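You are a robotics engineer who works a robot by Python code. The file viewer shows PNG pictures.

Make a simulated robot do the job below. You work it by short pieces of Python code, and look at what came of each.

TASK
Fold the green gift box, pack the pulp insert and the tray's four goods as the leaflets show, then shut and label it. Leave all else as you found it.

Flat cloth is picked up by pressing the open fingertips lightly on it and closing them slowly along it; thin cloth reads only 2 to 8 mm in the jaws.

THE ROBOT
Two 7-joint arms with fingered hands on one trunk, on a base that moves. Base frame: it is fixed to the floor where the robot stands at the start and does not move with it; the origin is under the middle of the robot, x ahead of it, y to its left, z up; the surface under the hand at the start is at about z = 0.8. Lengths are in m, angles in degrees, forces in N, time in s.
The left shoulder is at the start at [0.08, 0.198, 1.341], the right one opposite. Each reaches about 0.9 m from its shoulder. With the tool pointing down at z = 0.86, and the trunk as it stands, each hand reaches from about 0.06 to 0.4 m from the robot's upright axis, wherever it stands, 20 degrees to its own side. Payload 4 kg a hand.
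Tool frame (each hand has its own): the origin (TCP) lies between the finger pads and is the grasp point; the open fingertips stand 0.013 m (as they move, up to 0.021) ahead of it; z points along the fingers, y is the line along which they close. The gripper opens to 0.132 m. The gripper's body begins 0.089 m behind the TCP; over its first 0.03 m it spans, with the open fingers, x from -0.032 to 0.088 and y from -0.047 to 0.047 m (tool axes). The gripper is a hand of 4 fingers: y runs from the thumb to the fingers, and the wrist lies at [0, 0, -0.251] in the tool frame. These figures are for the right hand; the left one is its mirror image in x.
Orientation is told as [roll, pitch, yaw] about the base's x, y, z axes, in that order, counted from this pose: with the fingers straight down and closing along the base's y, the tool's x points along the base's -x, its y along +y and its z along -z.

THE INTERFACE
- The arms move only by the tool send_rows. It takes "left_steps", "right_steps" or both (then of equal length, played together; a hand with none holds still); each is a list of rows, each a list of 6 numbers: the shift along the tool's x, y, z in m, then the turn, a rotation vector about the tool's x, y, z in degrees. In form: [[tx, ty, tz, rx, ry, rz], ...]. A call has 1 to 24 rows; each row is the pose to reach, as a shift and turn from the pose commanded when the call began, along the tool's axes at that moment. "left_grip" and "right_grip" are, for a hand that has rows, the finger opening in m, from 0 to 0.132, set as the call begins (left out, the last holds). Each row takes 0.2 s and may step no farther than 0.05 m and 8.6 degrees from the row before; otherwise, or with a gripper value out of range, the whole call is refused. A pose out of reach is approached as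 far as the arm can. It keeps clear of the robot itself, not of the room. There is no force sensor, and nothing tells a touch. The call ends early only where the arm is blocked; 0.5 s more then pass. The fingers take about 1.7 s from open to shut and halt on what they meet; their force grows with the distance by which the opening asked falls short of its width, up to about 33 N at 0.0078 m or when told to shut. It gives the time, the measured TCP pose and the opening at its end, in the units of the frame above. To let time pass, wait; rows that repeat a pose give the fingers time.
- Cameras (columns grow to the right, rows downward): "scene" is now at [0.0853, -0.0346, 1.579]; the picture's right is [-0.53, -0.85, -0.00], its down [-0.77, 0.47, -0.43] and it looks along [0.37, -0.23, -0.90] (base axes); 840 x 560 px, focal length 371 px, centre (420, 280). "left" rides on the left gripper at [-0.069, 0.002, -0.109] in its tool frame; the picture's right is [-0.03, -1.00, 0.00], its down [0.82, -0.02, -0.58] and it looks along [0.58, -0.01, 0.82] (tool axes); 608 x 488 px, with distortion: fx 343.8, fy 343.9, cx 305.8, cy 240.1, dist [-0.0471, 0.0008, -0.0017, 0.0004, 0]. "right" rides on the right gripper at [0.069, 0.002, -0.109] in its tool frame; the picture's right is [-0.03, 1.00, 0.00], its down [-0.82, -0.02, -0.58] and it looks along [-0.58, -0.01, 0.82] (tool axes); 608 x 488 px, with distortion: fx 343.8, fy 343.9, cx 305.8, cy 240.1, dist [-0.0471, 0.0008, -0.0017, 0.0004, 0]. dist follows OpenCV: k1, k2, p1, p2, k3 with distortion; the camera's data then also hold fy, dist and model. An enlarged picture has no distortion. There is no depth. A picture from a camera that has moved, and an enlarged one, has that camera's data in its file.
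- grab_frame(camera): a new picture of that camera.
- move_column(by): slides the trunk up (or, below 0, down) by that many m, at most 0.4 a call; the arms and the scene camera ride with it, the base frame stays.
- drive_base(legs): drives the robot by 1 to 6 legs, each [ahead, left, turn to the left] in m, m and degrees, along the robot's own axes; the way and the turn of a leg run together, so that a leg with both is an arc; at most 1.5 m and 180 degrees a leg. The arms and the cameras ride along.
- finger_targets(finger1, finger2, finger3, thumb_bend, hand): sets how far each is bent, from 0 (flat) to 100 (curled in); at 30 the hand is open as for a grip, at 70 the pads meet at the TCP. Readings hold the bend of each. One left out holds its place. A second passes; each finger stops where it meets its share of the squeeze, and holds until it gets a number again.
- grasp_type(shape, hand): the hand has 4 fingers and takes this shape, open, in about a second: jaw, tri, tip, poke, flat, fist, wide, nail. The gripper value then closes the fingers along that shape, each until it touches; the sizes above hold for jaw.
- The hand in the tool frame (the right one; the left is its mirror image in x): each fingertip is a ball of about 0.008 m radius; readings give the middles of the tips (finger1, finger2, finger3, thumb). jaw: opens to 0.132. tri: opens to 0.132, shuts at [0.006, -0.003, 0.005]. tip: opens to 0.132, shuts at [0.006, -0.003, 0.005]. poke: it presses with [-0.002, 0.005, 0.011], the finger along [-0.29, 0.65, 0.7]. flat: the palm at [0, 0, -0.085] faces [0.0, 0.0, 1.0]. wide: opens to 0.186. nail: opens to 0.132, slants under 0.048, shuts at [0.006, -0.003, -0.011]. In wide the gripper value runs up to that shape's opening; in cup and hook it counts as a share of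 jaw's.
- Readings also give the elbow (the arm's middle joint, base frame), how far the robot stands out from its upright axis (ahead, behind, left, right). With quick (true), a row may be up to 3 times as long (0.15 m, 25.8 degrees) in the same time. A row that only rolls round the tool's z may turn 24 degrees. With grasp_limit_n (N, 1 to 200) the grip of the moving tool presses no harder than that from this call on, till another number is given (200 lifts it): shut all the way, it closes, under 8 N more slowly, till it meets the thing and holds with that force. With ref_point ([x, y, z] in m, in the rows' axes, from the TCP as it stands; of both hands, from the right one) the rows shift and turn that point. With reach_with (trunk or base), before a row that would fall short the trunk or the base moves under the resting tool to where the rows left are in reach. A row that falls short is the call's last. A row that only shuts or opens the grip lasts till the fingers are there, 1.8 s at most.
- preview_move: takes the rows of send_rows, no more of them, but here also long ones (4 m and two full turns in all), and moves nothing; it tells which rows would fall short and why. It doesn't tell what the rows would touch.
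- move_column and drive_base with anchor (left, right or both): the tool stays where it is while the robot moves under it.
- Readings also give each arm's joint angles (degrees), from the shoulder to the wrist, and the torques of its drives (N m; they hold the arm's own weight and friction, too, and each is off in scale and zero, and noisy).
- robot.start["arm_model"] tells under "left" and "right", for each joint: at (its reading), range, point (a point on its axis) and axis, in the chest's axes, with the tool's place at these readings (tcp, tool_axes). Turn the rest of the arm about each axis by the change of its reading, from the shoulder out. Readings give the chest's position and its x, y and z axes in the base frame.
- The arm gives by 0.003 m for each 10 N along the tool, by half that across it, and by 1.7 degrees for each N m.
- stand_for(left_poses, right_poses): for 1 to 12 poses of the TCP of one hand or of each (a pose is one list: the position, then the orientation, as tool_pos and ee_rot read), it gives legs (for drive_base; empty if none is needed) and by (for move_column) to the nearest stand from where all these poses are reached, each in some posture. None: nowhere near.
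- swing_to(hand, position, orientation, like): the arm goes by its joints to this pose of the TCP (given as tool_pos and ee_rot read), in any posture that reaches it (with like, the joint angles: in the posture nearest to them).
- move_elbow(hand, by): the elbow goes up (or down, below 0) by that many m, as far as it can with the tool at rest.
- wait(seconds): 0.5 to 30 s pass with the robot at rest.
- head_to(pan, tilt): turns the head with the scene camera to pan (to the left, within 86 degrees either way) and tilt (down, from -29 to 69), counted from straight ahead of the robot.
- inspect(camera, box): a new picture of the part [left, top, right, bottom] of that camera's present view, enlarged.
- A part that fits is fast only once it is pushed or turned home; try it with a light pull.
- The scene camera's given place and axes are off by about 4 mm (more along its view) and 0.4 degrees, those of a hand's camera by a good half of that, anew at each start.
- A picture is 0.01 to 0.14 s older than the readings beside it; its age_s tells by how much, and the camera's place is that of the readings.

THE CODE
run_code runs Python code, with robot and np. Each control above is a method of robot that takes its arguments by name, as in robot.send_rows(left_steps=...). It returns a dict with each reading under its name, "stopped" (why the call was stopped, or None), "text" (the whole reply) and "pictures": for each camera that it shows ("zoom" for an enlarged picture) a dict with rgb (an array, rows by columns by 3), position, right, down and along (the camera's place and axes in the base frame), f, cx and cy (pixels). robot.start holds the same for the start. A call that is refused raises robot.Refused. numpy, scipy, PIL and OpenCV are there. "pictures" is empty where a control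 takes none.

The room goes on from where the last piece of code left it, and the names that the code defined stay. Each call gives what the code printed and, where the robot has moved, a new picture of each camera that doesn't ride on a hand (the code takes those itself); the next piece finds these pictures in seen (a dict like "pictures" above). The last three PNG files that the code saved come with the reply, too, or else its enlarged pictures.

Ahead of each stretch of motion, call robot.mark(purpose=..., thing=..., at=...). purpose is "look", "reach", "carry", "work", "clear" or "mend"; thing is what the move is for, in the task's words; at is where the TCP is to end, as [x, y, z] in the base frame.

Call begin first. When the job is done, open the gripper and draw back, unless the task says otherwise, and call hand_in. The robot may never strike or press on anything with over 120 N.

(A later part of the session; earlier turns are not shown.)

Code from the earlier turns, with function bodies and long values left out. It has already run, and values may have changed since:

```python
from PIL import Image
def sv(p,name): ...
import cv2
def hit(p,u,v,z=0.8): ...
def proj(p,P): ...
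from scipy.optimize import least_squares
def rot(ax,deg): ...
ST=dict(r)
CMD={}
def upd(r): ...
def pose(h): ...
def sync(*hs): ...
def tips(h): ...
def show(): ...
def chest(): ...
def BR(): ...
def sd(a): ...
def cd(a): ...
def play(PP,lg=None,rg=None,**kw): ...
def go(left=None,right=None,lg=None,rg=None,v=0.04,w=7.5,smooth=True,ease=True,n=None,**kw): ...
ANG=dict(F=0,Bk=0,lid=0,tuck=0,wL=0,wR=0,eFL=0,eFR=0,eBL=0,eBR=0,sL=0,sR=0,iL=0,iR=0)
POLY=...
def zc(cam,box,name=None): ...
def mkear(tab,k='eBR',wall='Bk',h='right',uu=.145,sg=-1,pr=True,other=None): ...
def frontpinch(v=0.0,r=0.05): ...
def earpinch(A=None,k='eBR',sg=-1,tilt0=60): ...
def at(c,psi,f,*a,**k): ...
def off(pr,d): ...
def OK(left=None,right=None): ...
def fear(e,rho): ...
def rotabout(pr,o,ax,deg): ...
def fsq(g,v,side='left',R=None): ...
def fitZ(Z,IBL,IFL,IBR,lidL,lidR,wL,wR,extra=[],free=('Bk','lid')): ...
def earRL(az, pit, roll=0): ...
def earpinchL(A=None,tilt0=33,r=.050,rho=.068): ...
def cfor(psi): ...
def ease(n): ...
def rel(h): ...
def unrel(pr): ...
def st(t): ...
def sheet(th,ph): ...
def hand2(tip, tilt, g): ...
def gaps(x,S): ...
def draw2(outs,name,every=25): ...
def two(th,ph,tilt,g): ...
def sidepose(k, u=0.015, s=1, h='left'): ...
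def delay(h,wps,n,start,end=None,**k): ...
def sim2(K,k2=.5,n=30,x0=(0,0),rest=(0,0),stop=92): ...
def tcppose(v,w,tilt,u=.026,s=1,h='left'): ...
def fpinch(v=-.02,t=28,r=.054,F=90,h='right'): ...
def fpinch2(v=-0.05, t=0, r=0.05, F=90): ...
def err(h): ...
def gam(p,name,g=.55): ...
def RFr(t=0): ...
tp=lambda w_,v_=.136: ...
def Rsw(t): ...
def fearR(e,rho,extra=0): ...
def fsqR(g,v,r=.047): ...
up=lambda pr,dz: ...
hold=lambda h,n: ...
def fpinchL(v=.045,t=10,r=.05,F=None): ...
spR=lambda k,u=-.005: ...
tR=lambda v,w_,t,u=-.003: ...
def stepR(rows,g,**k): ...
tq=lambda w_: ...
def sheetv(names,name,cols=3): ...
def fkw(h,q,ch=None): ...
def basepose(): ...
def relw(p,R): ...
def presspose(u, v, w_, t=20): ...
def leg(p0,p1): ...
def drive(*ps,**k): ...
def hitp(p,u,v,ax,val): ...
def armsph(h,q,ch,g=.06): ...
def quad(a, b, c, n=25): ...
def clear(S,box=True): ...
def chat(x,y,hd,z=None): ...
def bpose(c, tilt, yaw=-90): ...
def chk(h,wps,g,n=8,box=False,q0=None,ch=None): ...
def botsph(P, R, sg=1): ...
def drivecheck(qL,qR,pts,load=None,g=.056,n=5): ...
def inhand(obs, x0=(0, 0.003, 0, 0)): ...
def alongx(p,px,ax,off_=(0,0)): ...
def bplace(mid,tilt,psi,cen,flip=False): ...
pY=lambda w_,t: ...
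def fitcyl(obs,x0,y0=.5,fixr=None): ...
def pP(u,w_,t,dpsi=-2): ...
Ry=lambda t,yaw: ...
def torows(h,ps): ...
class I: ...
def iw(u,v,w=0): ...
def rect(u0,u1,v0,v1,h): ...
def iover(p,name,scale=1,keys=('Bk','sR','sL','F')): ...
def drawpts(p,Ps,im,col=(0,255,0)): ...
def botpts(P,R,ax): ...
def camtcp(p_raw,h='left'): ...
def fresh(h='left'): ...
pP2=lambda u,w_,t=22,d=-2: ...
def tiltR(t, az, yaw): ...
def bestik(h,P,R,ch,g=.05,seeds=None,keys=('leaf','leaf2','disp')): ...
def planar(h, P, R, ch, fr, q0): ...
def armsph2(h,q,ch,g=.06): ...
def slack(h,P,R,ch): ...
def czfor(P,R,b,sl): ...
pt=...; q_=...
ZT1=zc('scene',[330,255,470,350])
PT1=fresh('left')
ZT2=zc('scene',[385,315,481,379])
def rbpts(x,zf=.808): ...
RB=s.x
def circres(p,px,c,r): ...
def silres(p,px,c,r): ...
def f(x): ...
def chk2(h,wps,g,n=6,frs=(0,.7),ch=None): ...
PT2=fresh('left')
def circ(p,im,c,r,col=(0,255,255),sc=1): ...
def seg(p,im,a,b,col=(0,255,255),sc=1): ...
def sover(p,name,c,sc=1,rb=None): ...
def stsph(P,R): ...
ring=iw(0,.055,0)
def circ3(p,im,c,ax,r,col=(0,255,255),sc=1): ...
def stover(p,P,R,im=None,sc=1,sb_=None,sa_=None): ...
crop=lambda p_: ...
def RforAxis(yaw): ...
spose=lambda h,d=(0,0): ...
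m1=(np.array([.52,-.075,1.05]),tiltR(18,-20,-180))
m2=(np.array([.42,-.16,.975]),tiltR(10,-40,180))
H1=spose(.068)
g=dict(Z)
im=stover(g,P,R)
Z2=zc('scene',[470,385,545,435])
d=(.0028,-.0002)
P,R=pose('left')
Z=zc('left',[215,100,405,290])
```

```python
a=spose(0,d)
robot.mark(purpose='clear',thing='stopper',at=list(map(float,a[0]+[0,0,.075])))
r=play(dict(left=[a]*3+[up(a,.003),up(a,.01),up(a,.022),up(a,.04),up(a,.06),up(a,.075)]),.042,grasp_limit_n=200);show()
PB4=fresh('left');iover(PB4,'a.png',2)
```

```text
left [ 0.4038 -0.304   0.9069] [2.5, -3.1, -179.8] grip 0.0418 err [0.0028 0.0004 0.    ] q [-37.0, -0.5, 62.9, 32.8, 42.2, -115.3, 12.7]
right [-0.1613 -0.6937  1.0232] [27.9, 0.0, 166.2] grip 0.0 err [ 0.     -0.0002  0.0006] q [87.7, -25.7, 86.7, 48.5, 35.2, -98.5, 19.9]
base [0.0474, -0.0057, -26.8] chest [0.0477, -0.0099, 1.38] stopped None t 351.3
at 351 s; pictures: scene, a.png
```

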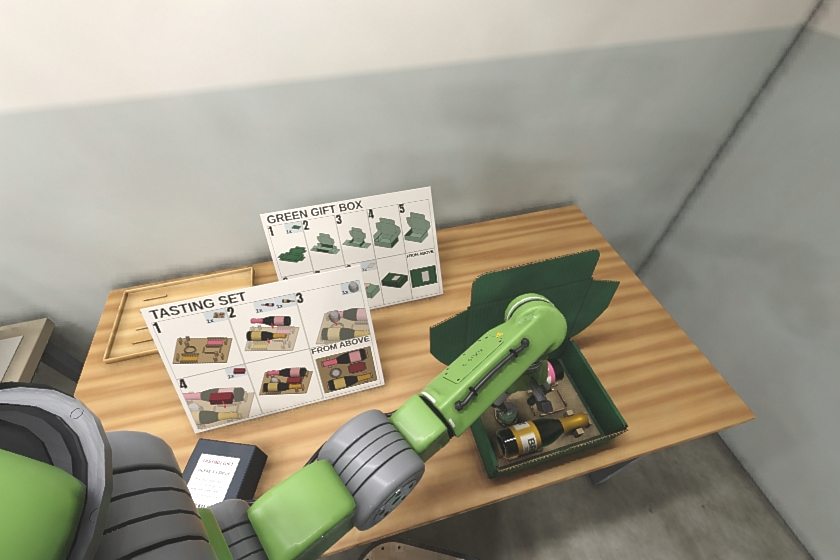

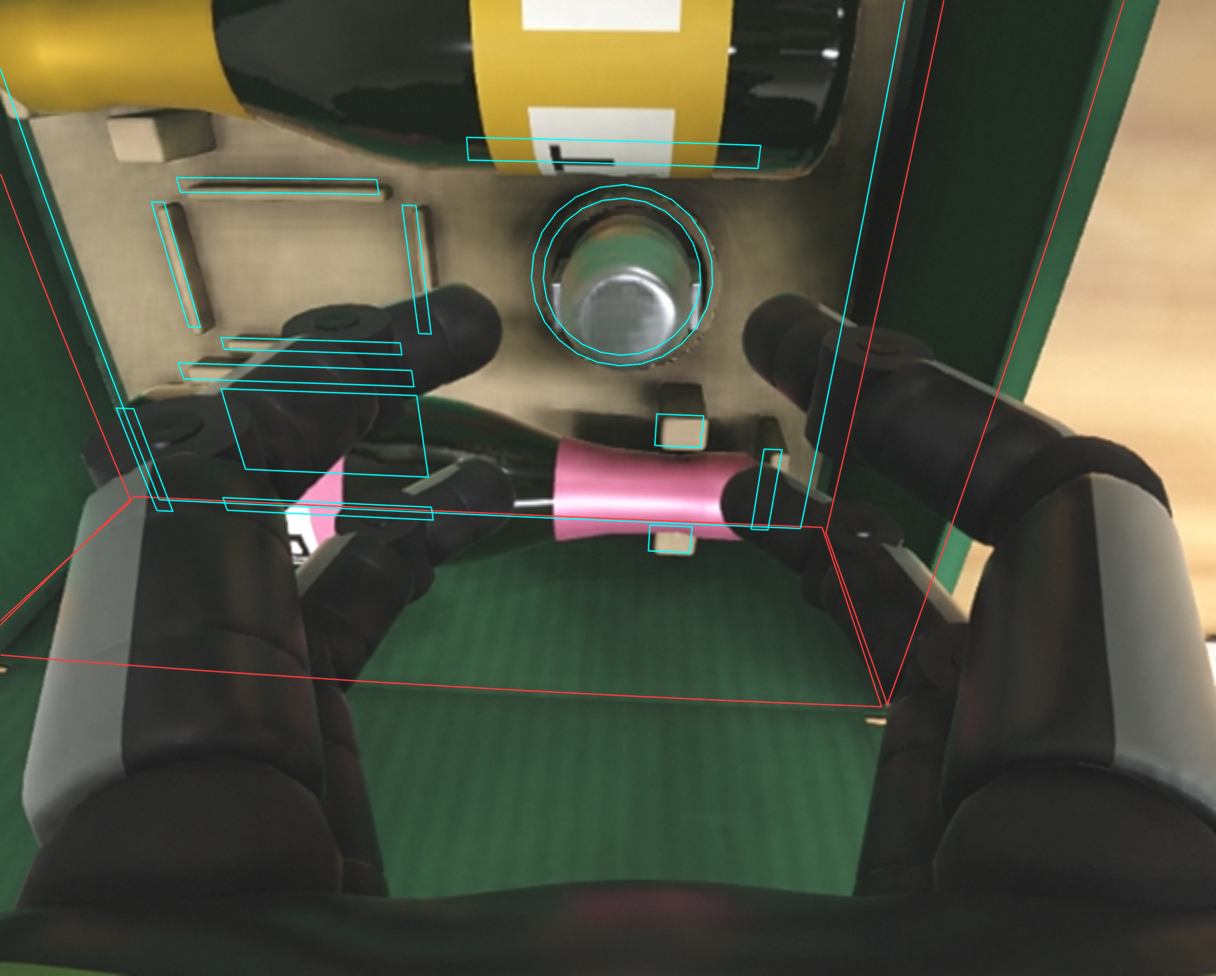

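```python
for z in(.812,.816,.82,.824,.828):
    print(z,'far',[round(hit(PT2,u/2,v/2,z)[0],4) for u,v in[(500,441),(800,627)]],[round(hit(ZT1,u,v,z)[0],4) for u,v in[(200,285),(600,315)]],'left',[round(hit(PT1,u,v,z)[1],4) for u,v in[(380,90)]],round(hit(ZT1,2,290,z)[1],4))
for z in(.816,.82):
    print([hit(ZT2,u,v,z)[:2].round(4) for u,v in[(585,0),(604,0),(567,370),(588,370),(560,520),(580,520)]])
K=rbpts(RB);print({k:v[:2].round(4) for k,v in K.items() if k[2]})
im=ZT2['rgb'][300:560,440:700];Image.fromarray(cv2.resize(im,None,fx=3,fy=3,interpolation=cv2.INTER_CUBIC)).save('a.png')
```

```text
0.812 far [np.float64(0.9999), np.float64(1.0089)] [np.float64(1.0034), np.float64(1.0043)] left [np.float64(0.5993)] 0.592
0.816 far [np.float64(0.9975), np.float64(1.0063)] [np.float64(1.0005), np.float64(1.0015)] left [np.float64(0.5982)] 0.5905
0.82 far [np.float64(0.9951), np.float64(1.0038)] [np.float64(0.9976), np.float64(0.9986)] left [np.float64(0.5971)] 0.589
0.824 far [np.float64(0.9927), np.float64(1.0012)] [np.float64(0.9947), np.float64(0.9957)] left [np.float64(0.5961)] 0.5874
0.828 far [np.float64(0.9903), np.float64(0.9987)] [np.float64(0.9919), np.float64(0.9928)] left [np.float64(0.595)] 0.5859
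[array([0.9855, 0.2534]), array([0.986 , 0.2476]), array([0.8588, 0.2528]), array([0.8594, 0.2469]), array([0.8131, 0.2525]), array([0.8137, 0.2471])]
[array([0.9826, 0.2535]), array([0.9832, 0.2477]), array([0.8566, 0.2529]), array([0.8572, 0.247 ]), array([0.8112, 0.2526]), array([0.8117, 0.2472])]
{(1, 1, 1): array([0.8842, 0.3121]), (1, -1, 1): array([0.8508, 0.3325]), (-1, 1, 1): array([0.8484, 0.2532]), (-1, -1, 1): array([0.815 , 0.2735])}
at 351 s; pictures: a.png
```

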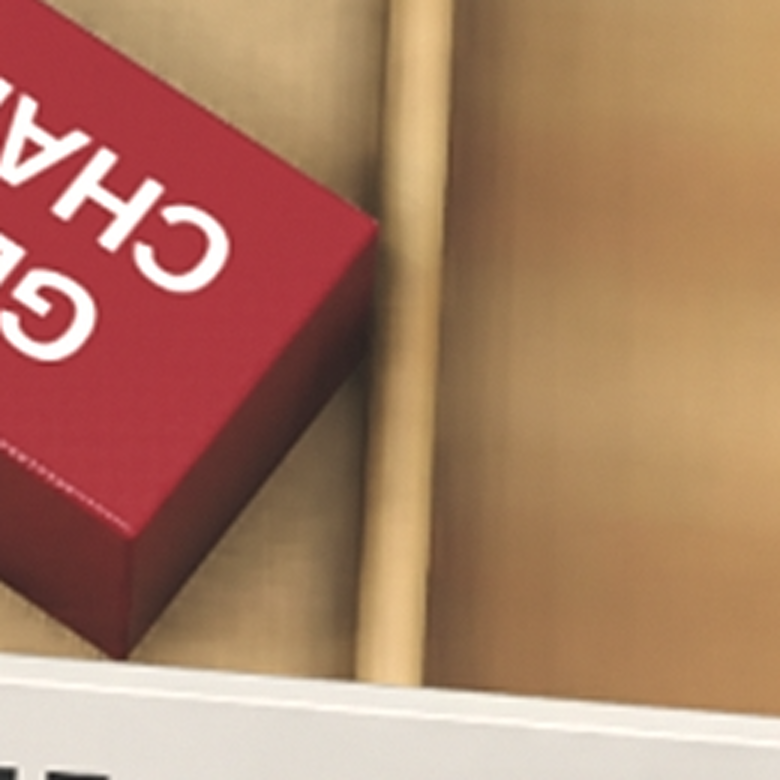

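```python
im=ZT1['rgb'][270:370,640:780];Image.fromarray(cv2.resize(im,None,fx=6,fy=6,interpolation=cv2.INTER_CUBIC)).save('a.png')
RC=np.array([.8499,.2935,.808]);aR=58.7
for b in[(.20,.28,-4),(.23,.28,-4),(.25,.28,-4),(.27,.28,-5),(.295,.28,-6)]:
  for t,az in[(4,-121),(6,-150)]:
    R=tiltR(t,az,aR-90+180);P=RC+[0,0,.022];cz=czfor(P,R,b,.007);s=''
    for dz in(0,.03,.08):
        for fr in(.7,2):
            ch=chat(*b,cz);q,e=planar('left',P+[0,0,dz],R,ch,fr,[-10,40,20,30,20,-90,-70])
            s+=' | %.3f'%(clear(armsph2('left',q,ch,.09),False)['leaf'])
        if dz==0: q_=q.round(0);pt=fkw('left',q,ch)[2];sl=slack('left',P,R,ch)
    print(b,round(cz,3),t,az,'sl %.3f'%sl,s,q_,np.round(pt[3],3))
```

```text
(0.2, 0.28, -4) 1.324 4 -121 sl 0.007  | -0.003 | 0.009 | 0.002 | 0.015 | 0.022 | 0.038 [-12.  55.  13.   6.  30. -90. -80.] [0.586 0.388 1.198]
(0.2, 0.28, -4) 1.287 6 -150 sl 0.007  | -0.012 | -0.000 | -0.007 | 0.006 | 0.013 | 0.030 [-12.  58.  13.   6.  34. -98. -76.] [0.593 0.387 1.18 ]
(0.23, 0.28, -4) 1.384 4 -121 sl 0.007  | 0.014 | 0.024 | 0.017 | 0.029 | 0.035 | 0.051 [-13.  49.  13.   7.  28. -82. -82.] [0.6   0.388 1.226]
(0.23, 0.28, -4) 1.357 6 -150 sl 0.007  | 0.009 | 0.021 | 0.010 | 0.024 | 0.028 | 0.045 [-13.  52.  13.   6.  31. -89. -79.] [0.608 0.387 1.213]
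(0.25, 0.28, -4) 1.417 4 -121 sl 0.007  | 0.023 | 0.033 | 0.025 | 0.037 | 0.043 | 0.059 [-14.  45.  13.   7.  26. -78. -83.] [0.61  0.388 1.242]
(0.25, 0.28, -4) 1.393 6 -150 sl 0.007  | 0.019 | 0.032 | 0.020 | 0.034 | 0.037 | 0.053 [-13.  48.  13.   7.  29. -85. -81.] [0.617 0.387 1.23 ]
(0.27, 0.28, -5) 1.43 4 -121 sl 0.019  | 0.013 | 0.024 | 0.020 | 0.034 | 0.039 | 0.058 [-13.  32.  24.  12.  28. -83. -81.] [0.601 0.393 1.225]
(0.27, 0.28, -5) 1.43 6 -150 sl 0.008  | 0.031 | 0.043 | 0.030 | 0.044 | 0.046 | 0.063 [-13.  43.  14.   7.  28. -80. -82.] [0.627 0.386 1.247]
(0.295, 0.28, -6) 1.43 4 -121 sl 0.042  | -0.003 | 0.013 | 0.008 | 0.026 | 0.030 | 0.051 [-13.  18.  36.  18.  30. -88. -78.] [0.593 0.401 1.204]
(0.295, 0.28, -6) 1.43 6 -150 sl 0.030  | 0.006 | 0.021 | 0.014 | 0.031 | 0.035 | 0.054 [-13.  25.  31.  15.  31. -90. -77.] [0.61  0.396 1.213]
at 351 s; pictures: a.png
```

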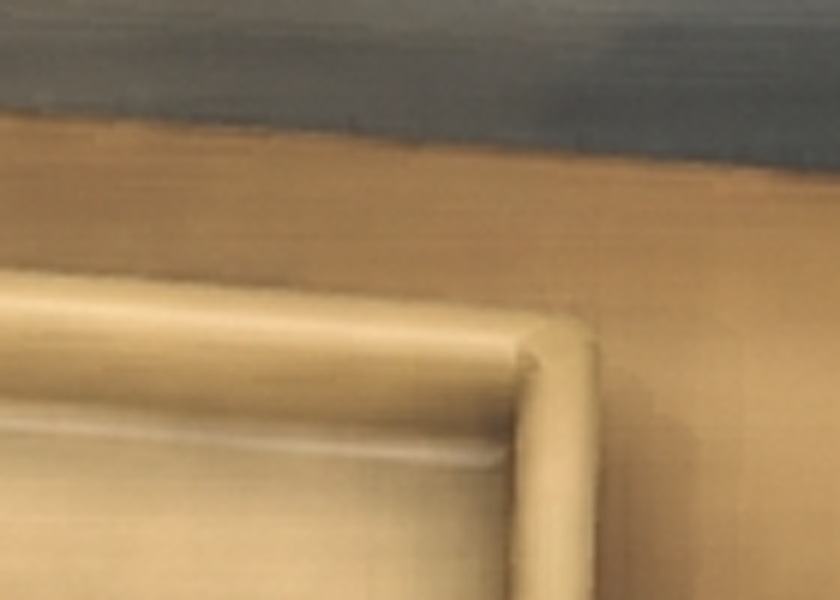

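```python
TS2=(.258,.278,-4.5)
robot.mark(purpose='reach',thing='red box of glass charms',at=[.85,.2935,.83])
print(ST['trunk travel left (down, up)'])
r=upd(robot.move_column(by=.045));sync();show();print(ST['trunk travel left (down, up)'])
T3=relw([.575,.18,1.135],Ry(22,175))
m2=(np.array([.42,-.17,1.0]),tiltR(8,-40,175));m1=(np.array([.52,-.075,1.07]),tiltR(16,-25,162))
q=chk('left',[m2,m1,T3],.08,n=8,box=True);print(OK(left=[m2,m1,T3]))
qR=np.array(ST['right_joint angles'],float);drivecheck(q,qR,[list(TS2)],g=.085)
```

```text
[-0.793, 0.047]
left [ 0.4025 -0.3039  0.9519] [2.5, -3.1, -179.8] grip 0.0418 err [0. 0. 0.] q [-37.0, -0.5, 62.7, 34.0, 43.1, -116.9, 13.7]
right [-0.1624 -0.6927  1.0681] [27.9, 0.0, 166.1] grip 0.0 err [0. 0. 0.] q [87.8, -25.9, 88.1, 47.3, 35.2, -98.5, 19.9]
base [0.0474, -0.0057, -26.8] chest [0.0477, -0.0097, 1.4209] stopped None t 353.3
[-0.838, 0.002]
0.0000 [ 0.402 -0.304  0.952] [ -37.    1.   62.   33.   43. -117.   14.] {'leaf': 0.257, 'leaf2': 0.352, 'disp': 0.303, 'box': 0.035}
0.0000 [ 0.406 -0.244  0.97 ] [ -35.  -18.   73.   46.   43. -122.   12.] {'leaf': 0.221, 'leaf2': 0.354, 'disp': 0.279, 'box': 0.04}
0.0000 [ 0.414 -0.193  0.989] [ -32.  -33.   79.   59.   42. -124.    7.] {'leaf': 0.195, 'leaf2': 0.353, 'disp': 0.262, 'box': 0.055}
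0.0000 [ 0.429 -0.149  1.011] [ -27.  -42.   82.   70.   41. -126.    0.] {'leaf': 0.177, 'leaf2': 0.346, 'disp': 0.257, 'box': 0.051}
0.0000 [ 0.462 -0.106  1.035] [ -19.  -47.   82.   78.   42. -128.  -11.] {'leaf': 0.152, 'leaf2': 0.323, 'disp': 0.257, 'box': 0.022}
0.0000 [ 0.505 -0.078  1.061] [ -11.  -44.   83.   80.   44. -130.  -23.] {'leaf': 0.125, 'leaf2': 0.292, 'disp': 0.257, 'box': 0.022}
0.0000 [ 0.546 -0.076  1.086] [  -6.  -37.   82.   76.   46. -132.  -31.] {'leaf': 0.099, 'leaf2': 0.262, 'disp': 0.256, 'box': 0.041}
0.0000 [ 0.592 -0.082  1.11 ] [  -3.  -26.   81.   69.   47. -132.  -39.] {'leaf': 0.07, 'leaf2': 0.229, 'disp': 0.261, 'box': 0.073}
0.0000 [ 0.642 -0.104  1.135] [  -2.  -12.   77.   61.   47. -131.  -46.] {'leaf': 0.062, 'leaf2': 0.192, 'disp': 0.279, 'box': 0.116}
every row is in reach
True
[0.258, 0.278, -4.5] {'Lleaf': 0.046, 'Lleaf2': 0.098, 'Lbox': 0.115, 'Rbox': 0.102}
at 353 s; pictures: scene
```

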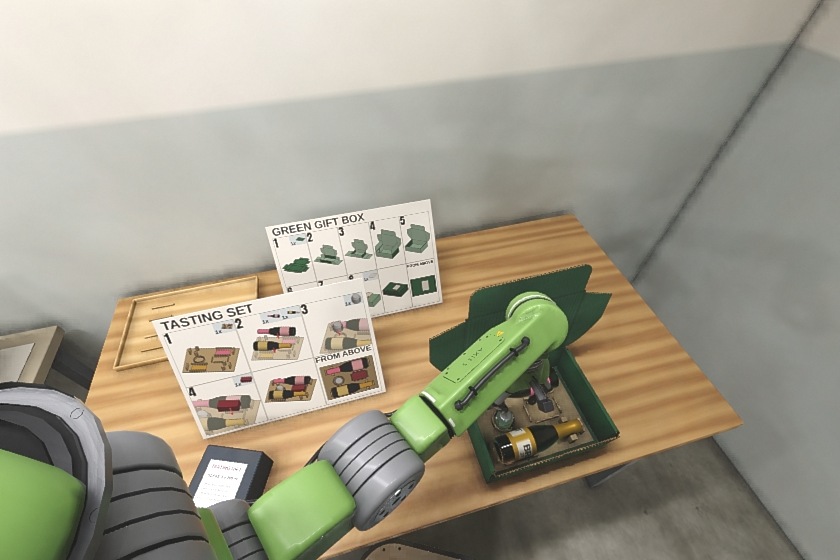

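```python
m2=(np.array([.415,-.16,1.005]),tiltR(8,-40,175));m1=(np.array([.515,-.068,1.08]),tiltR(16,-25,162))
if OK(left=[m2,m1,T3]):
    r=go(left=[m2,m1,T3],lg=.086,v=.04,w=7);show()
    ZB6=zc('scene',[455,355,620,480]);sv(ZB6,'a.png')
    if not r['stopped']:
        q=np.array(ST['left_joint angles'],float);drivecheck(q,qR,[list(TS2)],g=.086)
        r=drive(list(TS2));sync();show()
        ZT3=zc('scene',[375,300,471,364]);sover(ZT3,'b.png',None,1,RB)
```

```text
every row is in reach
left [ 0.6414 -0.1043  1.1322] [-2.1, 21.8, 148.0] grip 0.0855 err [-0.0004 -0.     -0.0028] q [-2.1, -14.6, 81.4, 57.4, 44.8, -128.1, -47.4]
right [-0.1602 -0.6929  1.0686] [27.9, -0.1, 166.2] grip 0.0 err [ 0.0022 -0.0002  0.0005] q [87.8, -25.7, 88.1, 47.2, 35.2, -98.6, 20.0]
base [0.0474, -0.0057, -26.8] chest [0.049, -0.0095, 1.4197] stopped None t 356.9
[0.258, 0.278, -4.5] {'Lleaf': 0.044, 'Lleaf2': 0.099, 'Lbox': 0.113, 'Rbox': 0.102}
left [0.8467 0.4147 1.1314] [-2.0, 21.7, 170.0] grip 0.0855 err [0. 0. 0.] q [-2.1, -14.8, 81.3, 57.6, 44.8, -128.0, -47.4]
right [ 0.3239 -0.4337  1.068 ] [28.0, -0.2, -171.8] grip 0.0 err [0. 0. 0.] q [87.7, -25.7, 88.1, 47.2, 35.2, -98.6, 20.0]
base [0.2577, 0.2766, -4.6] chest [0.2618, 0.2787, 1.4206] stopped None t 359.8
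at 360 s; pictures: scene, a.png, b.png
```

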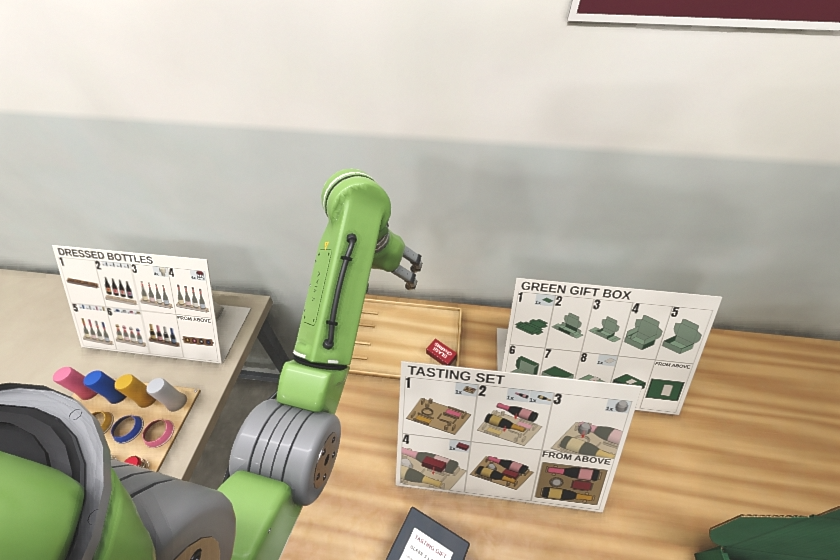

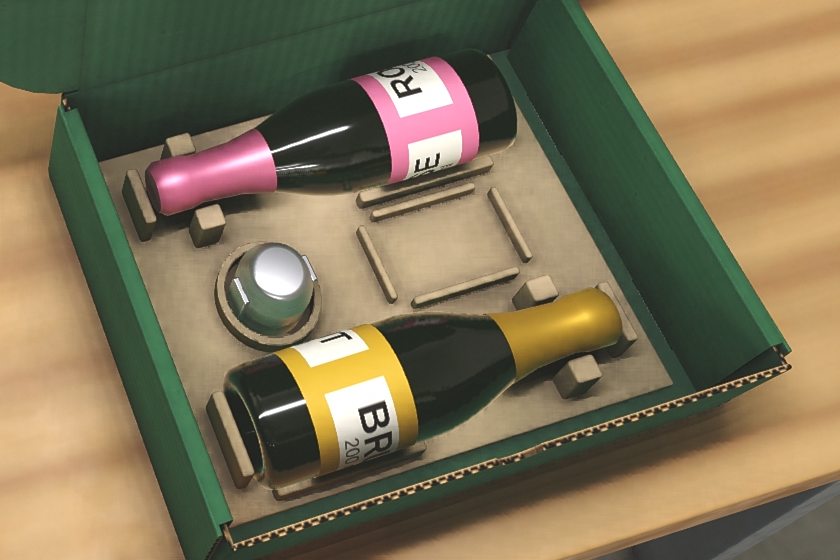

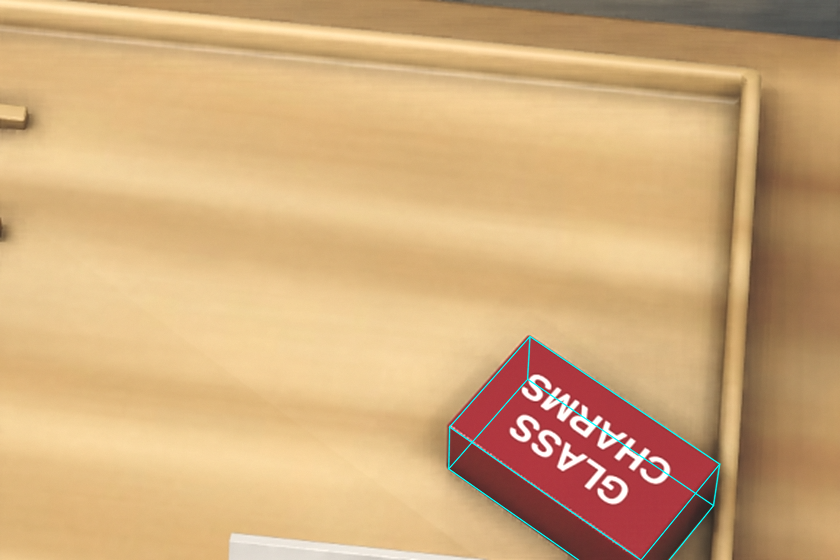

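```python
RR=tiltR(3.5,-121,148.7)
GR=(RC+[0,0,.0178]-RR[:,2]*.005,RR)
HR=(GR[0]+[.002,.003,.045],RR)
m1=(np.array([.872,.345,.99]),tiltR(6,-70,155))
chk2('left',[m1,HR,GR],.086,n=10,frs=(.7,2.))
if OK(left=[m1,HR,GR]):
    r=go(left=[m1,HR],lg=.086,v=.035,w=6);show()
    PR1=fresh('left');q=np.array(ST['left_joint angles']);print(clear(armsph2('left',q,chest(),.086),False),ST['left_elbow'],pose('left')[0]-HR[0])
    sover(PR1,'a.png',None,2,RB)
```

```text
[0.847 0.415 1.131] slack 0.241  | e0.000 0.133 0.198 | e0.000 0.133 0.198 [  -2.  -19.   92.   46.   40. -120.  -52.]
[0.856 0.402 1.108] slack 0.214  | e0.000 0.130 0.181 | e0.000 0.130 0.181 [  -3.  -12.   86.   43.   42. -121.  -53.]
[0.863 0.389 1.083] slack 0.187  | e0.000 0.118 0.166 | e0.000 0.125 0.166 [  -4.   -6.   79.   40.   43. -121.  -55.]
[0.868 0.377 1.057] slack 0.161  | e0.000 0.105 0.151 | e0.000 0.114 0.151 [  -4.   -0.   73.   36.   44. -121.  -57.]
[0.871 0.364 1.03 ] slack 0.135  | e0.000 0.093 0.138 | e0.000 0.105 0.138 [  -5.    5.   66.   33.   44. -120.  -60.]
[0.872 0.35  1.002] slack 0.109  | e0.000 0.081 0.125 | e0.000 0.100 0.125 [  -6.   11.   59.   30.   44. -118.  -63.]
[0.871 0.336 0.972] slack 0.089  | e0.000 0.068 0.111 | e0.000 0.091 0.111 [  -8.   15.   53.   27.   42. -113.  -66.]
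[0.864 0.319 0.941] slack 0.074  | e0.000 0.053 0.095 | e0.000 0.072 0.095 [ -10.   18.   49.   24.   39. -108.  -69.]
[0.857 0.305 0.908] slack 0.059  | e0.000 0.036 0.081 | e0.000 0.055 0.081 [ -12.   20.   43.   22.   36. -102.  -72.]
[0.852 0.296 0.872] slack 0.039  | e0.000 0.023 0.076 | e0.000 0.038 0.076 [-13.  26.  35.  18.  32. -95. -76.]
[0.85  0.294 0.831] slack 0.019  | e0.000 0.011 0.080 | e0.000 0.022 0.080 [-13.  34.  24.  12.  28. -84. -80.]
every row is in reach
left [0.8517 0.2961 0.8779] [3.4, 0.0, 148.6] grip 0.0855 err [-0.0004 -0.0007  0.0021] q [-12.7, 24.5, 31.8, 26.3, 34.3, -100.3, -73.4]
right [ 0.3227 -0.4355  1.0681] [27.9, 0.0, -171.8] grip 0.0 err [-0.0012 -0.0018  0.0001] q [87.9, -25.8, 88.1, 47.2, 35.3, -98.6, 19.9]
base [0.2577, 0.2765, -4.7] chest [0.2606, 0.2749, 1.4204] stopped None t 362.9
{'leaf': 0.032, 'leaf2': 0.074, 'disp': 0.248} [0.5727, 0.3985, 1.2067] [-0.0004 -0.0012  0.0019]
at 363 s; pictures: scene, a.png
```

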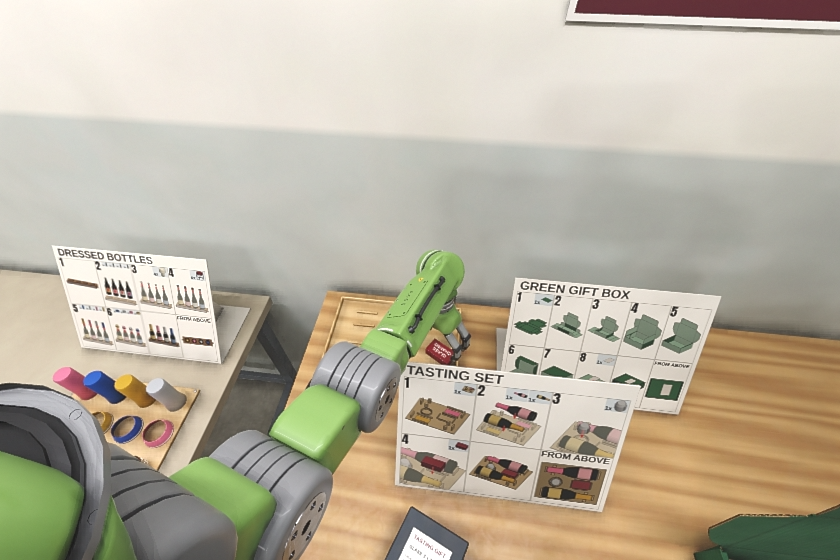

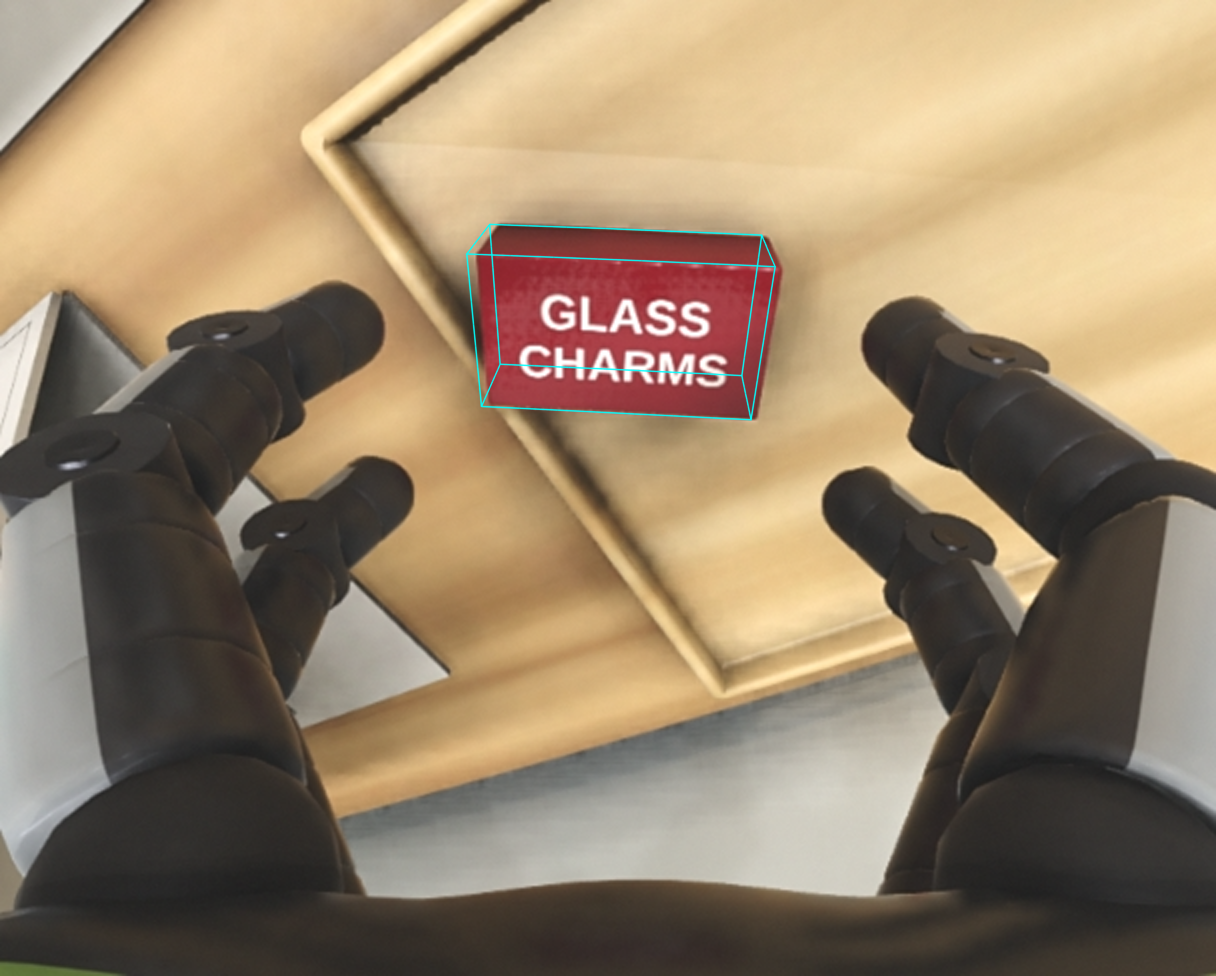

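```python
eR=np.array([cd(aR),sd(aR),0]);nR=np.array([sd(aR),-cd(aR),0])
RC=np.array([RB[0],RB[1],.808])+eR*.0015
GR=(RC+[0,0,.0183]-RR[:,2]*.005+[.0002,.0006,0],RR)
r=go(left=[up(GR,.02),GR],lg=.086,v=.013);show()
PR2=fresh('left');q=np.array(ST['left_joint angles']);print(clear(armsph2('left',q,chest(),.086),False),ST['left_elbow'],pose('left')[0]-GR[0])
T_=tips('left')-RC;print(np.c_[T_@eR,T_@nR,T_[:,2]].round(4))
RB2=RB.copy();RB2[:2]=RC[:2];sover(PR2,'a.png',None,2,RB2)
im=np.array(Image.open('a.png'))
for t in tips('left'):
    uv=proj(PR2,t)[0];d_=t-PR2['position'];rr=.008*344/(d_@np.array(PR2['along']));cv2.circle(im,tuple((((uv+.5)*2-.5)*8).astype(int)),int(rr*16),(255,255,0),1,cv2.LINE_AA,3)
Image.fromarray(im[200:620,250:1000]).resize((1500,840)).save('a.png')
```

```text
left [0.852  0.2935 0.8331] [3.4, 0.0, 148.6] grip 0.0855 err [ 0.0013 -0.0015  0.0018] q [-13.0, 32.0, 19.7, 22.6, 29.8, -89.4, -78.3]
right [ 0.323  -0.4356  1.068 ] [27.9, 0.0, -171.8] grip 0.0 err [-0.0009 -0.0019  0.    ] q [87.9, -25.8, 88.1, 47.2, 35.3, -98.6, 19.9]
base [0.2577, 0.2765, -4.7] chest [0.2609, 0.2748, 1.4204] stopped None t 364.3
{'leaf': 0.012, 'leaf2': 0.079, 'disp': 0.24} [0.588, 0.3915, 1.2059] [-0.0004 -0.0009  0.0026]
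[[-0.0514 -0.0174  0.0226]
 [-0.0502  0.018   0.0236]
 [ 0.0503  0.0188  0.0175]
 [ 0.051  -0.0177  0.0186]]
at 364 s; pictures: scene, a.png
```

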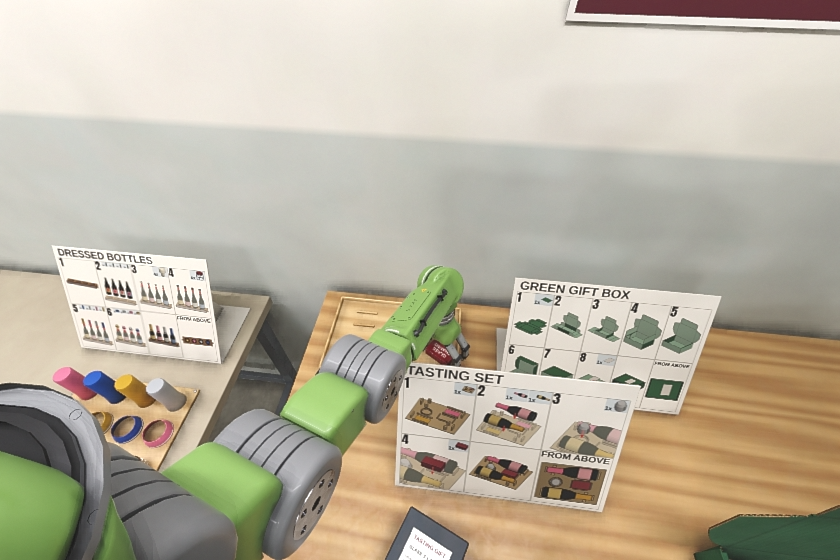

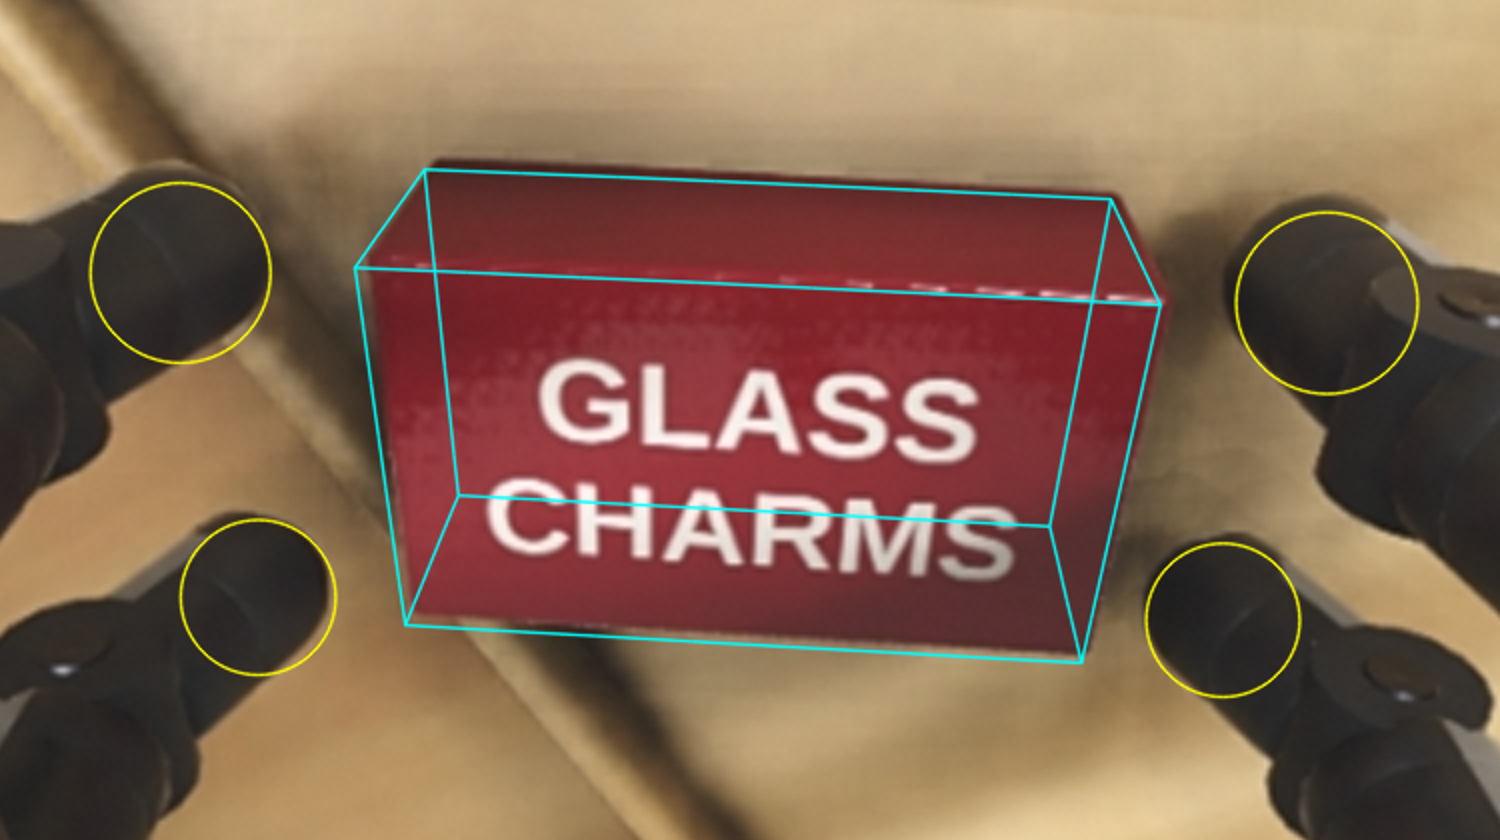

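```python
G3=(GR[0]+[0,0,-.0026]+eR*.001-nR*.0003,RR)
r=play(dict(left=[G3]*2),.086)
r=play(dict(left=[G3]*4),0.0,grasp_limit_n=9);show();print(ST['left_fingertips'])
PR3=fresh('left');T_=tips('left')-RC;print(np.c_[T_@eR,T_@nR,T_[:,2]].round(4))
sover(PR3,'a.png',None,2,RB2);im=np.array(Image.open('a.png'));Image.fromarray(im[200:620,250:1000]).resize((1500,840)).save('a.png')
```

```text
left [0.8513 0.2945 0.83  ] [3.4, 0.0, 148.6] grip 0.0648 err [ 0.0003 -0.0015  0.0013] q [-12.9, 32.3, 19.0, 22.5, 29.5, -88.8, -78.7]
right [ 0.3229 -0.4355  1.068 ] [27.9, 0.0, -171.8] grip 0.0 err [-0.001  -0.0018  0.    ] q [87.9, -25.8, 88.1, 47.2, 35.3, -98.6, 19.9]
base [0.2577, 0.2765, -4.7] chest [0.2608, 0.2749, 1.4204] stopped None t 366.7
[[-0.0172, 0.0391, 0.0051], [0.0181, 0.0385, 0.0051], [0.0185, -0.0411, 0.0051], [-0.0174, -0.0411, 0.0048]]
[[-0.0379 -0.019   0.0196]
 [-0.0374  0.0163  0.0195]
 [ 0.0421  0.017   0.015 ]
 [ 0.0422 -0.0189  0.0154]]
at 367 s; pictures: scene, a.png
```

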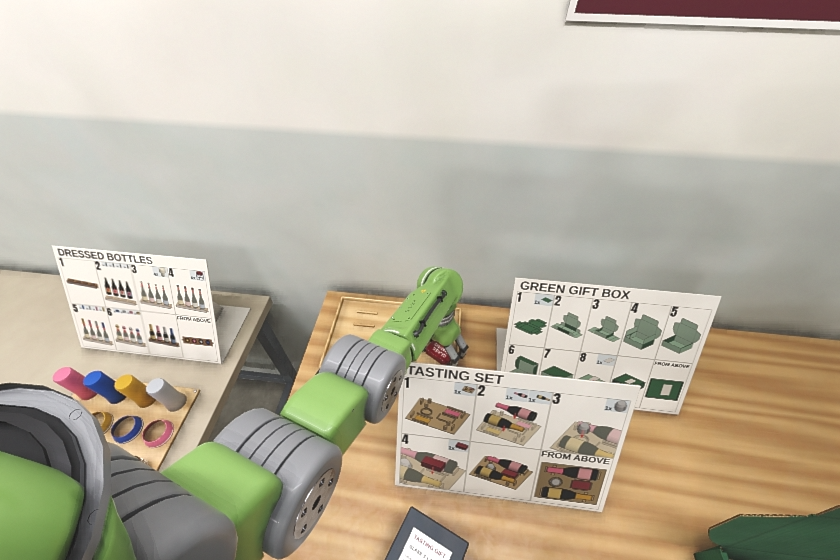

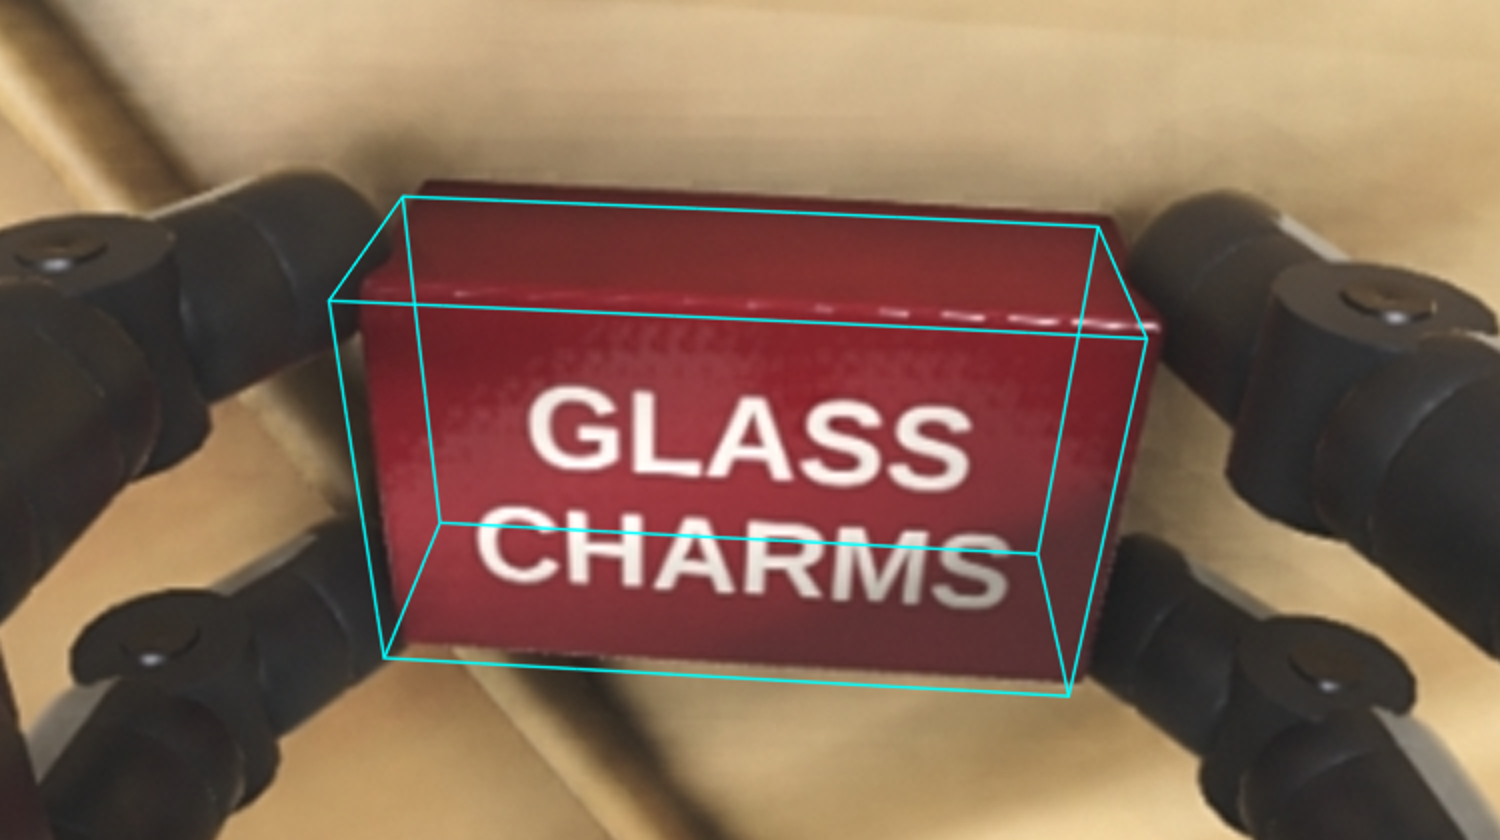

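```python
cv=lambda X,Y:(((X+.5)/2-.5+250+.5)/2-.5,((Y+.5)/2-.5+200+.5)/2-.5)
ob=[((-1,-1,1),cv(361,289)),((1,-1,1),cv(1163,326)),((1,1,1),cv(1087,682)),((-1,1,1),cv(408,641)),((-1,-1,0),cv(425,181)),((1,-1,0),cv(1112,215))]
s=least_squares(lambda x:np.concatenate([proj(PR3,rbpts([x[0],x[1],x[2],x[3],x[4],RB[5]])[k])[0]-px for k,px in ob]),RB2[:5],x_scale=[.001,.001,1,.001,.001]);print(s.x.round(4),s.fun.round(1))
RB3=np.r_[s.x,RB[5]];Pg,Rg=pose('left')
rb_c=Rg.T@(np.array([RB3[0],RB3[1],.808])-Pg);rb_R=Rg.T@rot('z',RB3[2]-90);print(rb_c,rb_R.round(3))
def rbsph(P,R): return np.array([np.r_[P+R@(rb_c+rb_R@np.array([0,y,.0125])),.024] for y in(-.02,0,.02)])
LS=(-.09,-.36,0)
T4=relw([.53,.20,1.14],Ry(20,175))
w1=(G3[0]+[.002,.004,.04],RR);w2=(np.array([.858,.345,.99]),tiltR(7,-60,155))
chk2('left',[w1,w2,T4],.065,n=8,frs=(.7,1.5))
q,e=planar('left',*T4,chest(),1.4,np.array(ST['left_joint angles']));print(q.round(0),e)
drivecheck(q,qR,[list(LS)],load=rbsph,g=.065)
if OK(left=[w1,w2,T4]):
    robot.mark(purpose='carry',thing='red box of glass charms',at=list(map(float,iw(0,-.0445,.023))))
    r=play(dict(left=[up(G3,.003),up(G3,.009),up(G3,.018)]))
    r=go(left=[w1,w2,T4],v=.03,w=6);show();print(ST['left_fingertips'])
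    PR4=fresh('left');sv(PR4,'a.png')
```

```text
[ 0.8499  0.2967 58.5788  0.0675  0.0383] [-0.6 -0.5  0.4 -0.1 -0.7 -0.4 -0.1  0.3  0.8  0.8  0.2  0. ]
[-0.0001 -0.0019  0.0224] [[ 1.    -0.001 -0.001]
 [-0.001 -0.998  0.057]
 [-0.001 -0.057 -0.998]]
[0.851 0.296 0.829] slack 0.017  | e0.000 0.011 0.087 | e0.000 0.019 0.087 [-13.  34.  22.  14.  28. -84. -81.]
[0.854 0.302 0.881] slack 0.046  | e0.000 0.025 0.085 | e0.000 0.037 0.085 [-12.  24.  35.  23.  34. -99. -74.]
[0.856 0.316 0.927] slack 0.076  | e0.000 0.043 0.095 | e0.000 0.057 0.095 [ -10.   16.   45.   30.   39. -108.  -69.]
[0.858 0.335 0.968] slack 0.103  | e0.000 0.063 0.114 | e0.000 0.079 0.114 [  -8.   11.   52.   35.   43. -116.  -65.]
[0.857 0.353 1.007] slack 0.131  | e0.000 0.083 0.133 | e0.000 0.086 0.133 [  -6.    5.   59.   40.   47. -122.  -60.]
[0.851 0.371 1.043] slack 0.165  | e0.000 0.098 0.153 | e0.000 0.098 0.153 [  -4.   -1.   67.   45.   48. -126.  -56.]
[0.839 0.391 1.078] slack 0.202  | e0.000 0.105 0.177 | e0.000 0.105 0.177 [  -3.   -9.   75.   50.   49. -129.  -51.]
[0.822 0.411 1.11 ] slack 0.241  | e0.000 0.103 0.205 | e0.000 0.103 0.205 [  -1.  -17.   83.   55.   50. -132.  -48.]
[0.802 0.432 1.14 ] slack 0.280  | e0.000 0.105 0.236 | e0.000 0.105 0.236 [   0.  -26.   91.   61.   49. -133.  -46.]
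[   0.  -25.   88.   63.   50. -135.  -45.] 1.1659269558056805e-11
[-0.09, -0.36, 0] {'Lleaf': 0.038, 'Lbox': 0.055, 'Rbox': 0.105}
every row is in reach
left [0.801  0.4317 1.1406] [-1.9, 20.0, 170.0] grip 0.0647 err [-0.0013 -0.0007  0.0006] q [0.1, -25.7, 89.0, 63.4, 50.7, -135.6, -44.2]
right [ 0.3232 -0.4354  1.068 ] [27.9, -0.1, -171.8] grip 0.0 err [-0.0007 -0.0017  0.    ] q [87.8, -25.7, 88.3, 47.1, 35.4, -98.9, 20.1]
base [0.2577, 0.2765, -4.7] chest [0.2602, 0.2772, 1.418] stopped None t 370.9
[[-0.0172, 0.0391, 0.0051], [0.0181, 0.0385, 0.0051], [0.0185, -0.0411, 0.0051], [-0.0174, -0.0411, 0.0048]]
at 371 s; pictures: scene, a.png
```

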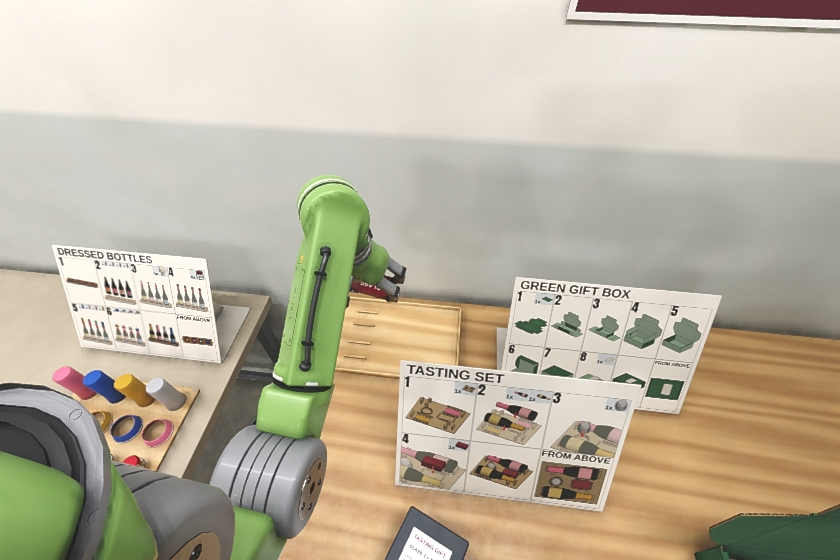

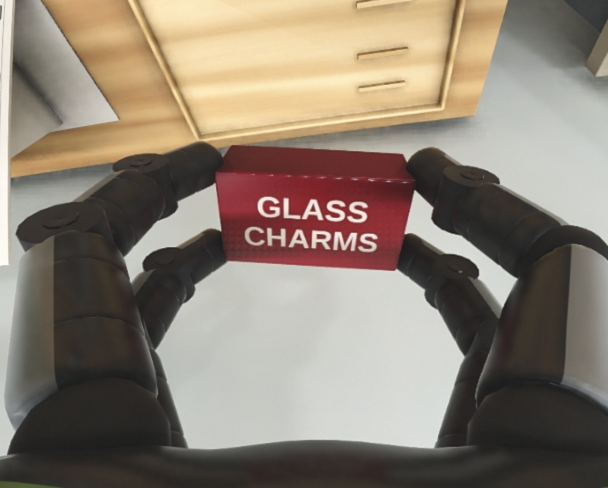

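```python
r=drive(list(LS));sync();show()
ZB7=zc('scene',[400,240,620,470]);iover(ZB7,'a.png',keys=None)
print({k:POLY[k] for k in('wL','tuck','lid','sL')}); print(ANG)
```

```text
left [ 0.4362 -0.1694  1.142 ] [-2.0, 20.0, 173.8] grip 0.0647 err [0. 0. 0.] q [0.0, -25.5, 89.1, 63.2, 50.8, -135.7, -44.2]
right [ 0.0199 -1.0651  1.0675] [27.8, 0.0, -167.8] grip 0.0 err [0. 0. 0.] q [87.7, -25.7, 88.3, 47.1, 35.3, -98.9, 20.2]
base [-0.0934, -0.359, -0.6] chest [-0.0932, -0.3603, 1.4181] stopped None t 375.5
{'wL': [(0.188, 0.1305), (0.192, 0.148), (0.205, 0.165), (0.23, 0.183), (0.27, 0.2035), (0.353, 0.2035), (0.379, 0.1305)], 'tuck': [(0.386, -0.125), (0.386, 0.125), (0.445, 0.125), (0.457, 0.119), (0.463, 0.105), (0.463, -0.105), (0.457, -0.119), (0.445, -0.125)], 'lid': [(0.186, -0.1305), (0.186, 0.1305), (0.386, 0.1305), (0.386, -0.1305)], 'sL': [(-0.1035, 0.1405), (0.1035, 0.1405), (0.1035, 0.2235), (-0.1035, 0.2235)]}
{'F': np.float64(84.77625340377973), 'Bk': np.float64(88.39469461285618), 'lid': 0, 'tuck': 0, 'wL': 0, 'wR': 0, 'eFL': 90, 'eFR': 90, 'eBL': 90, 'eBR': 90, 'sL': 90, 'sR': 90, 'iL': 180, 'iR': 180}
at 376 s; pictures: scene, a.png
```

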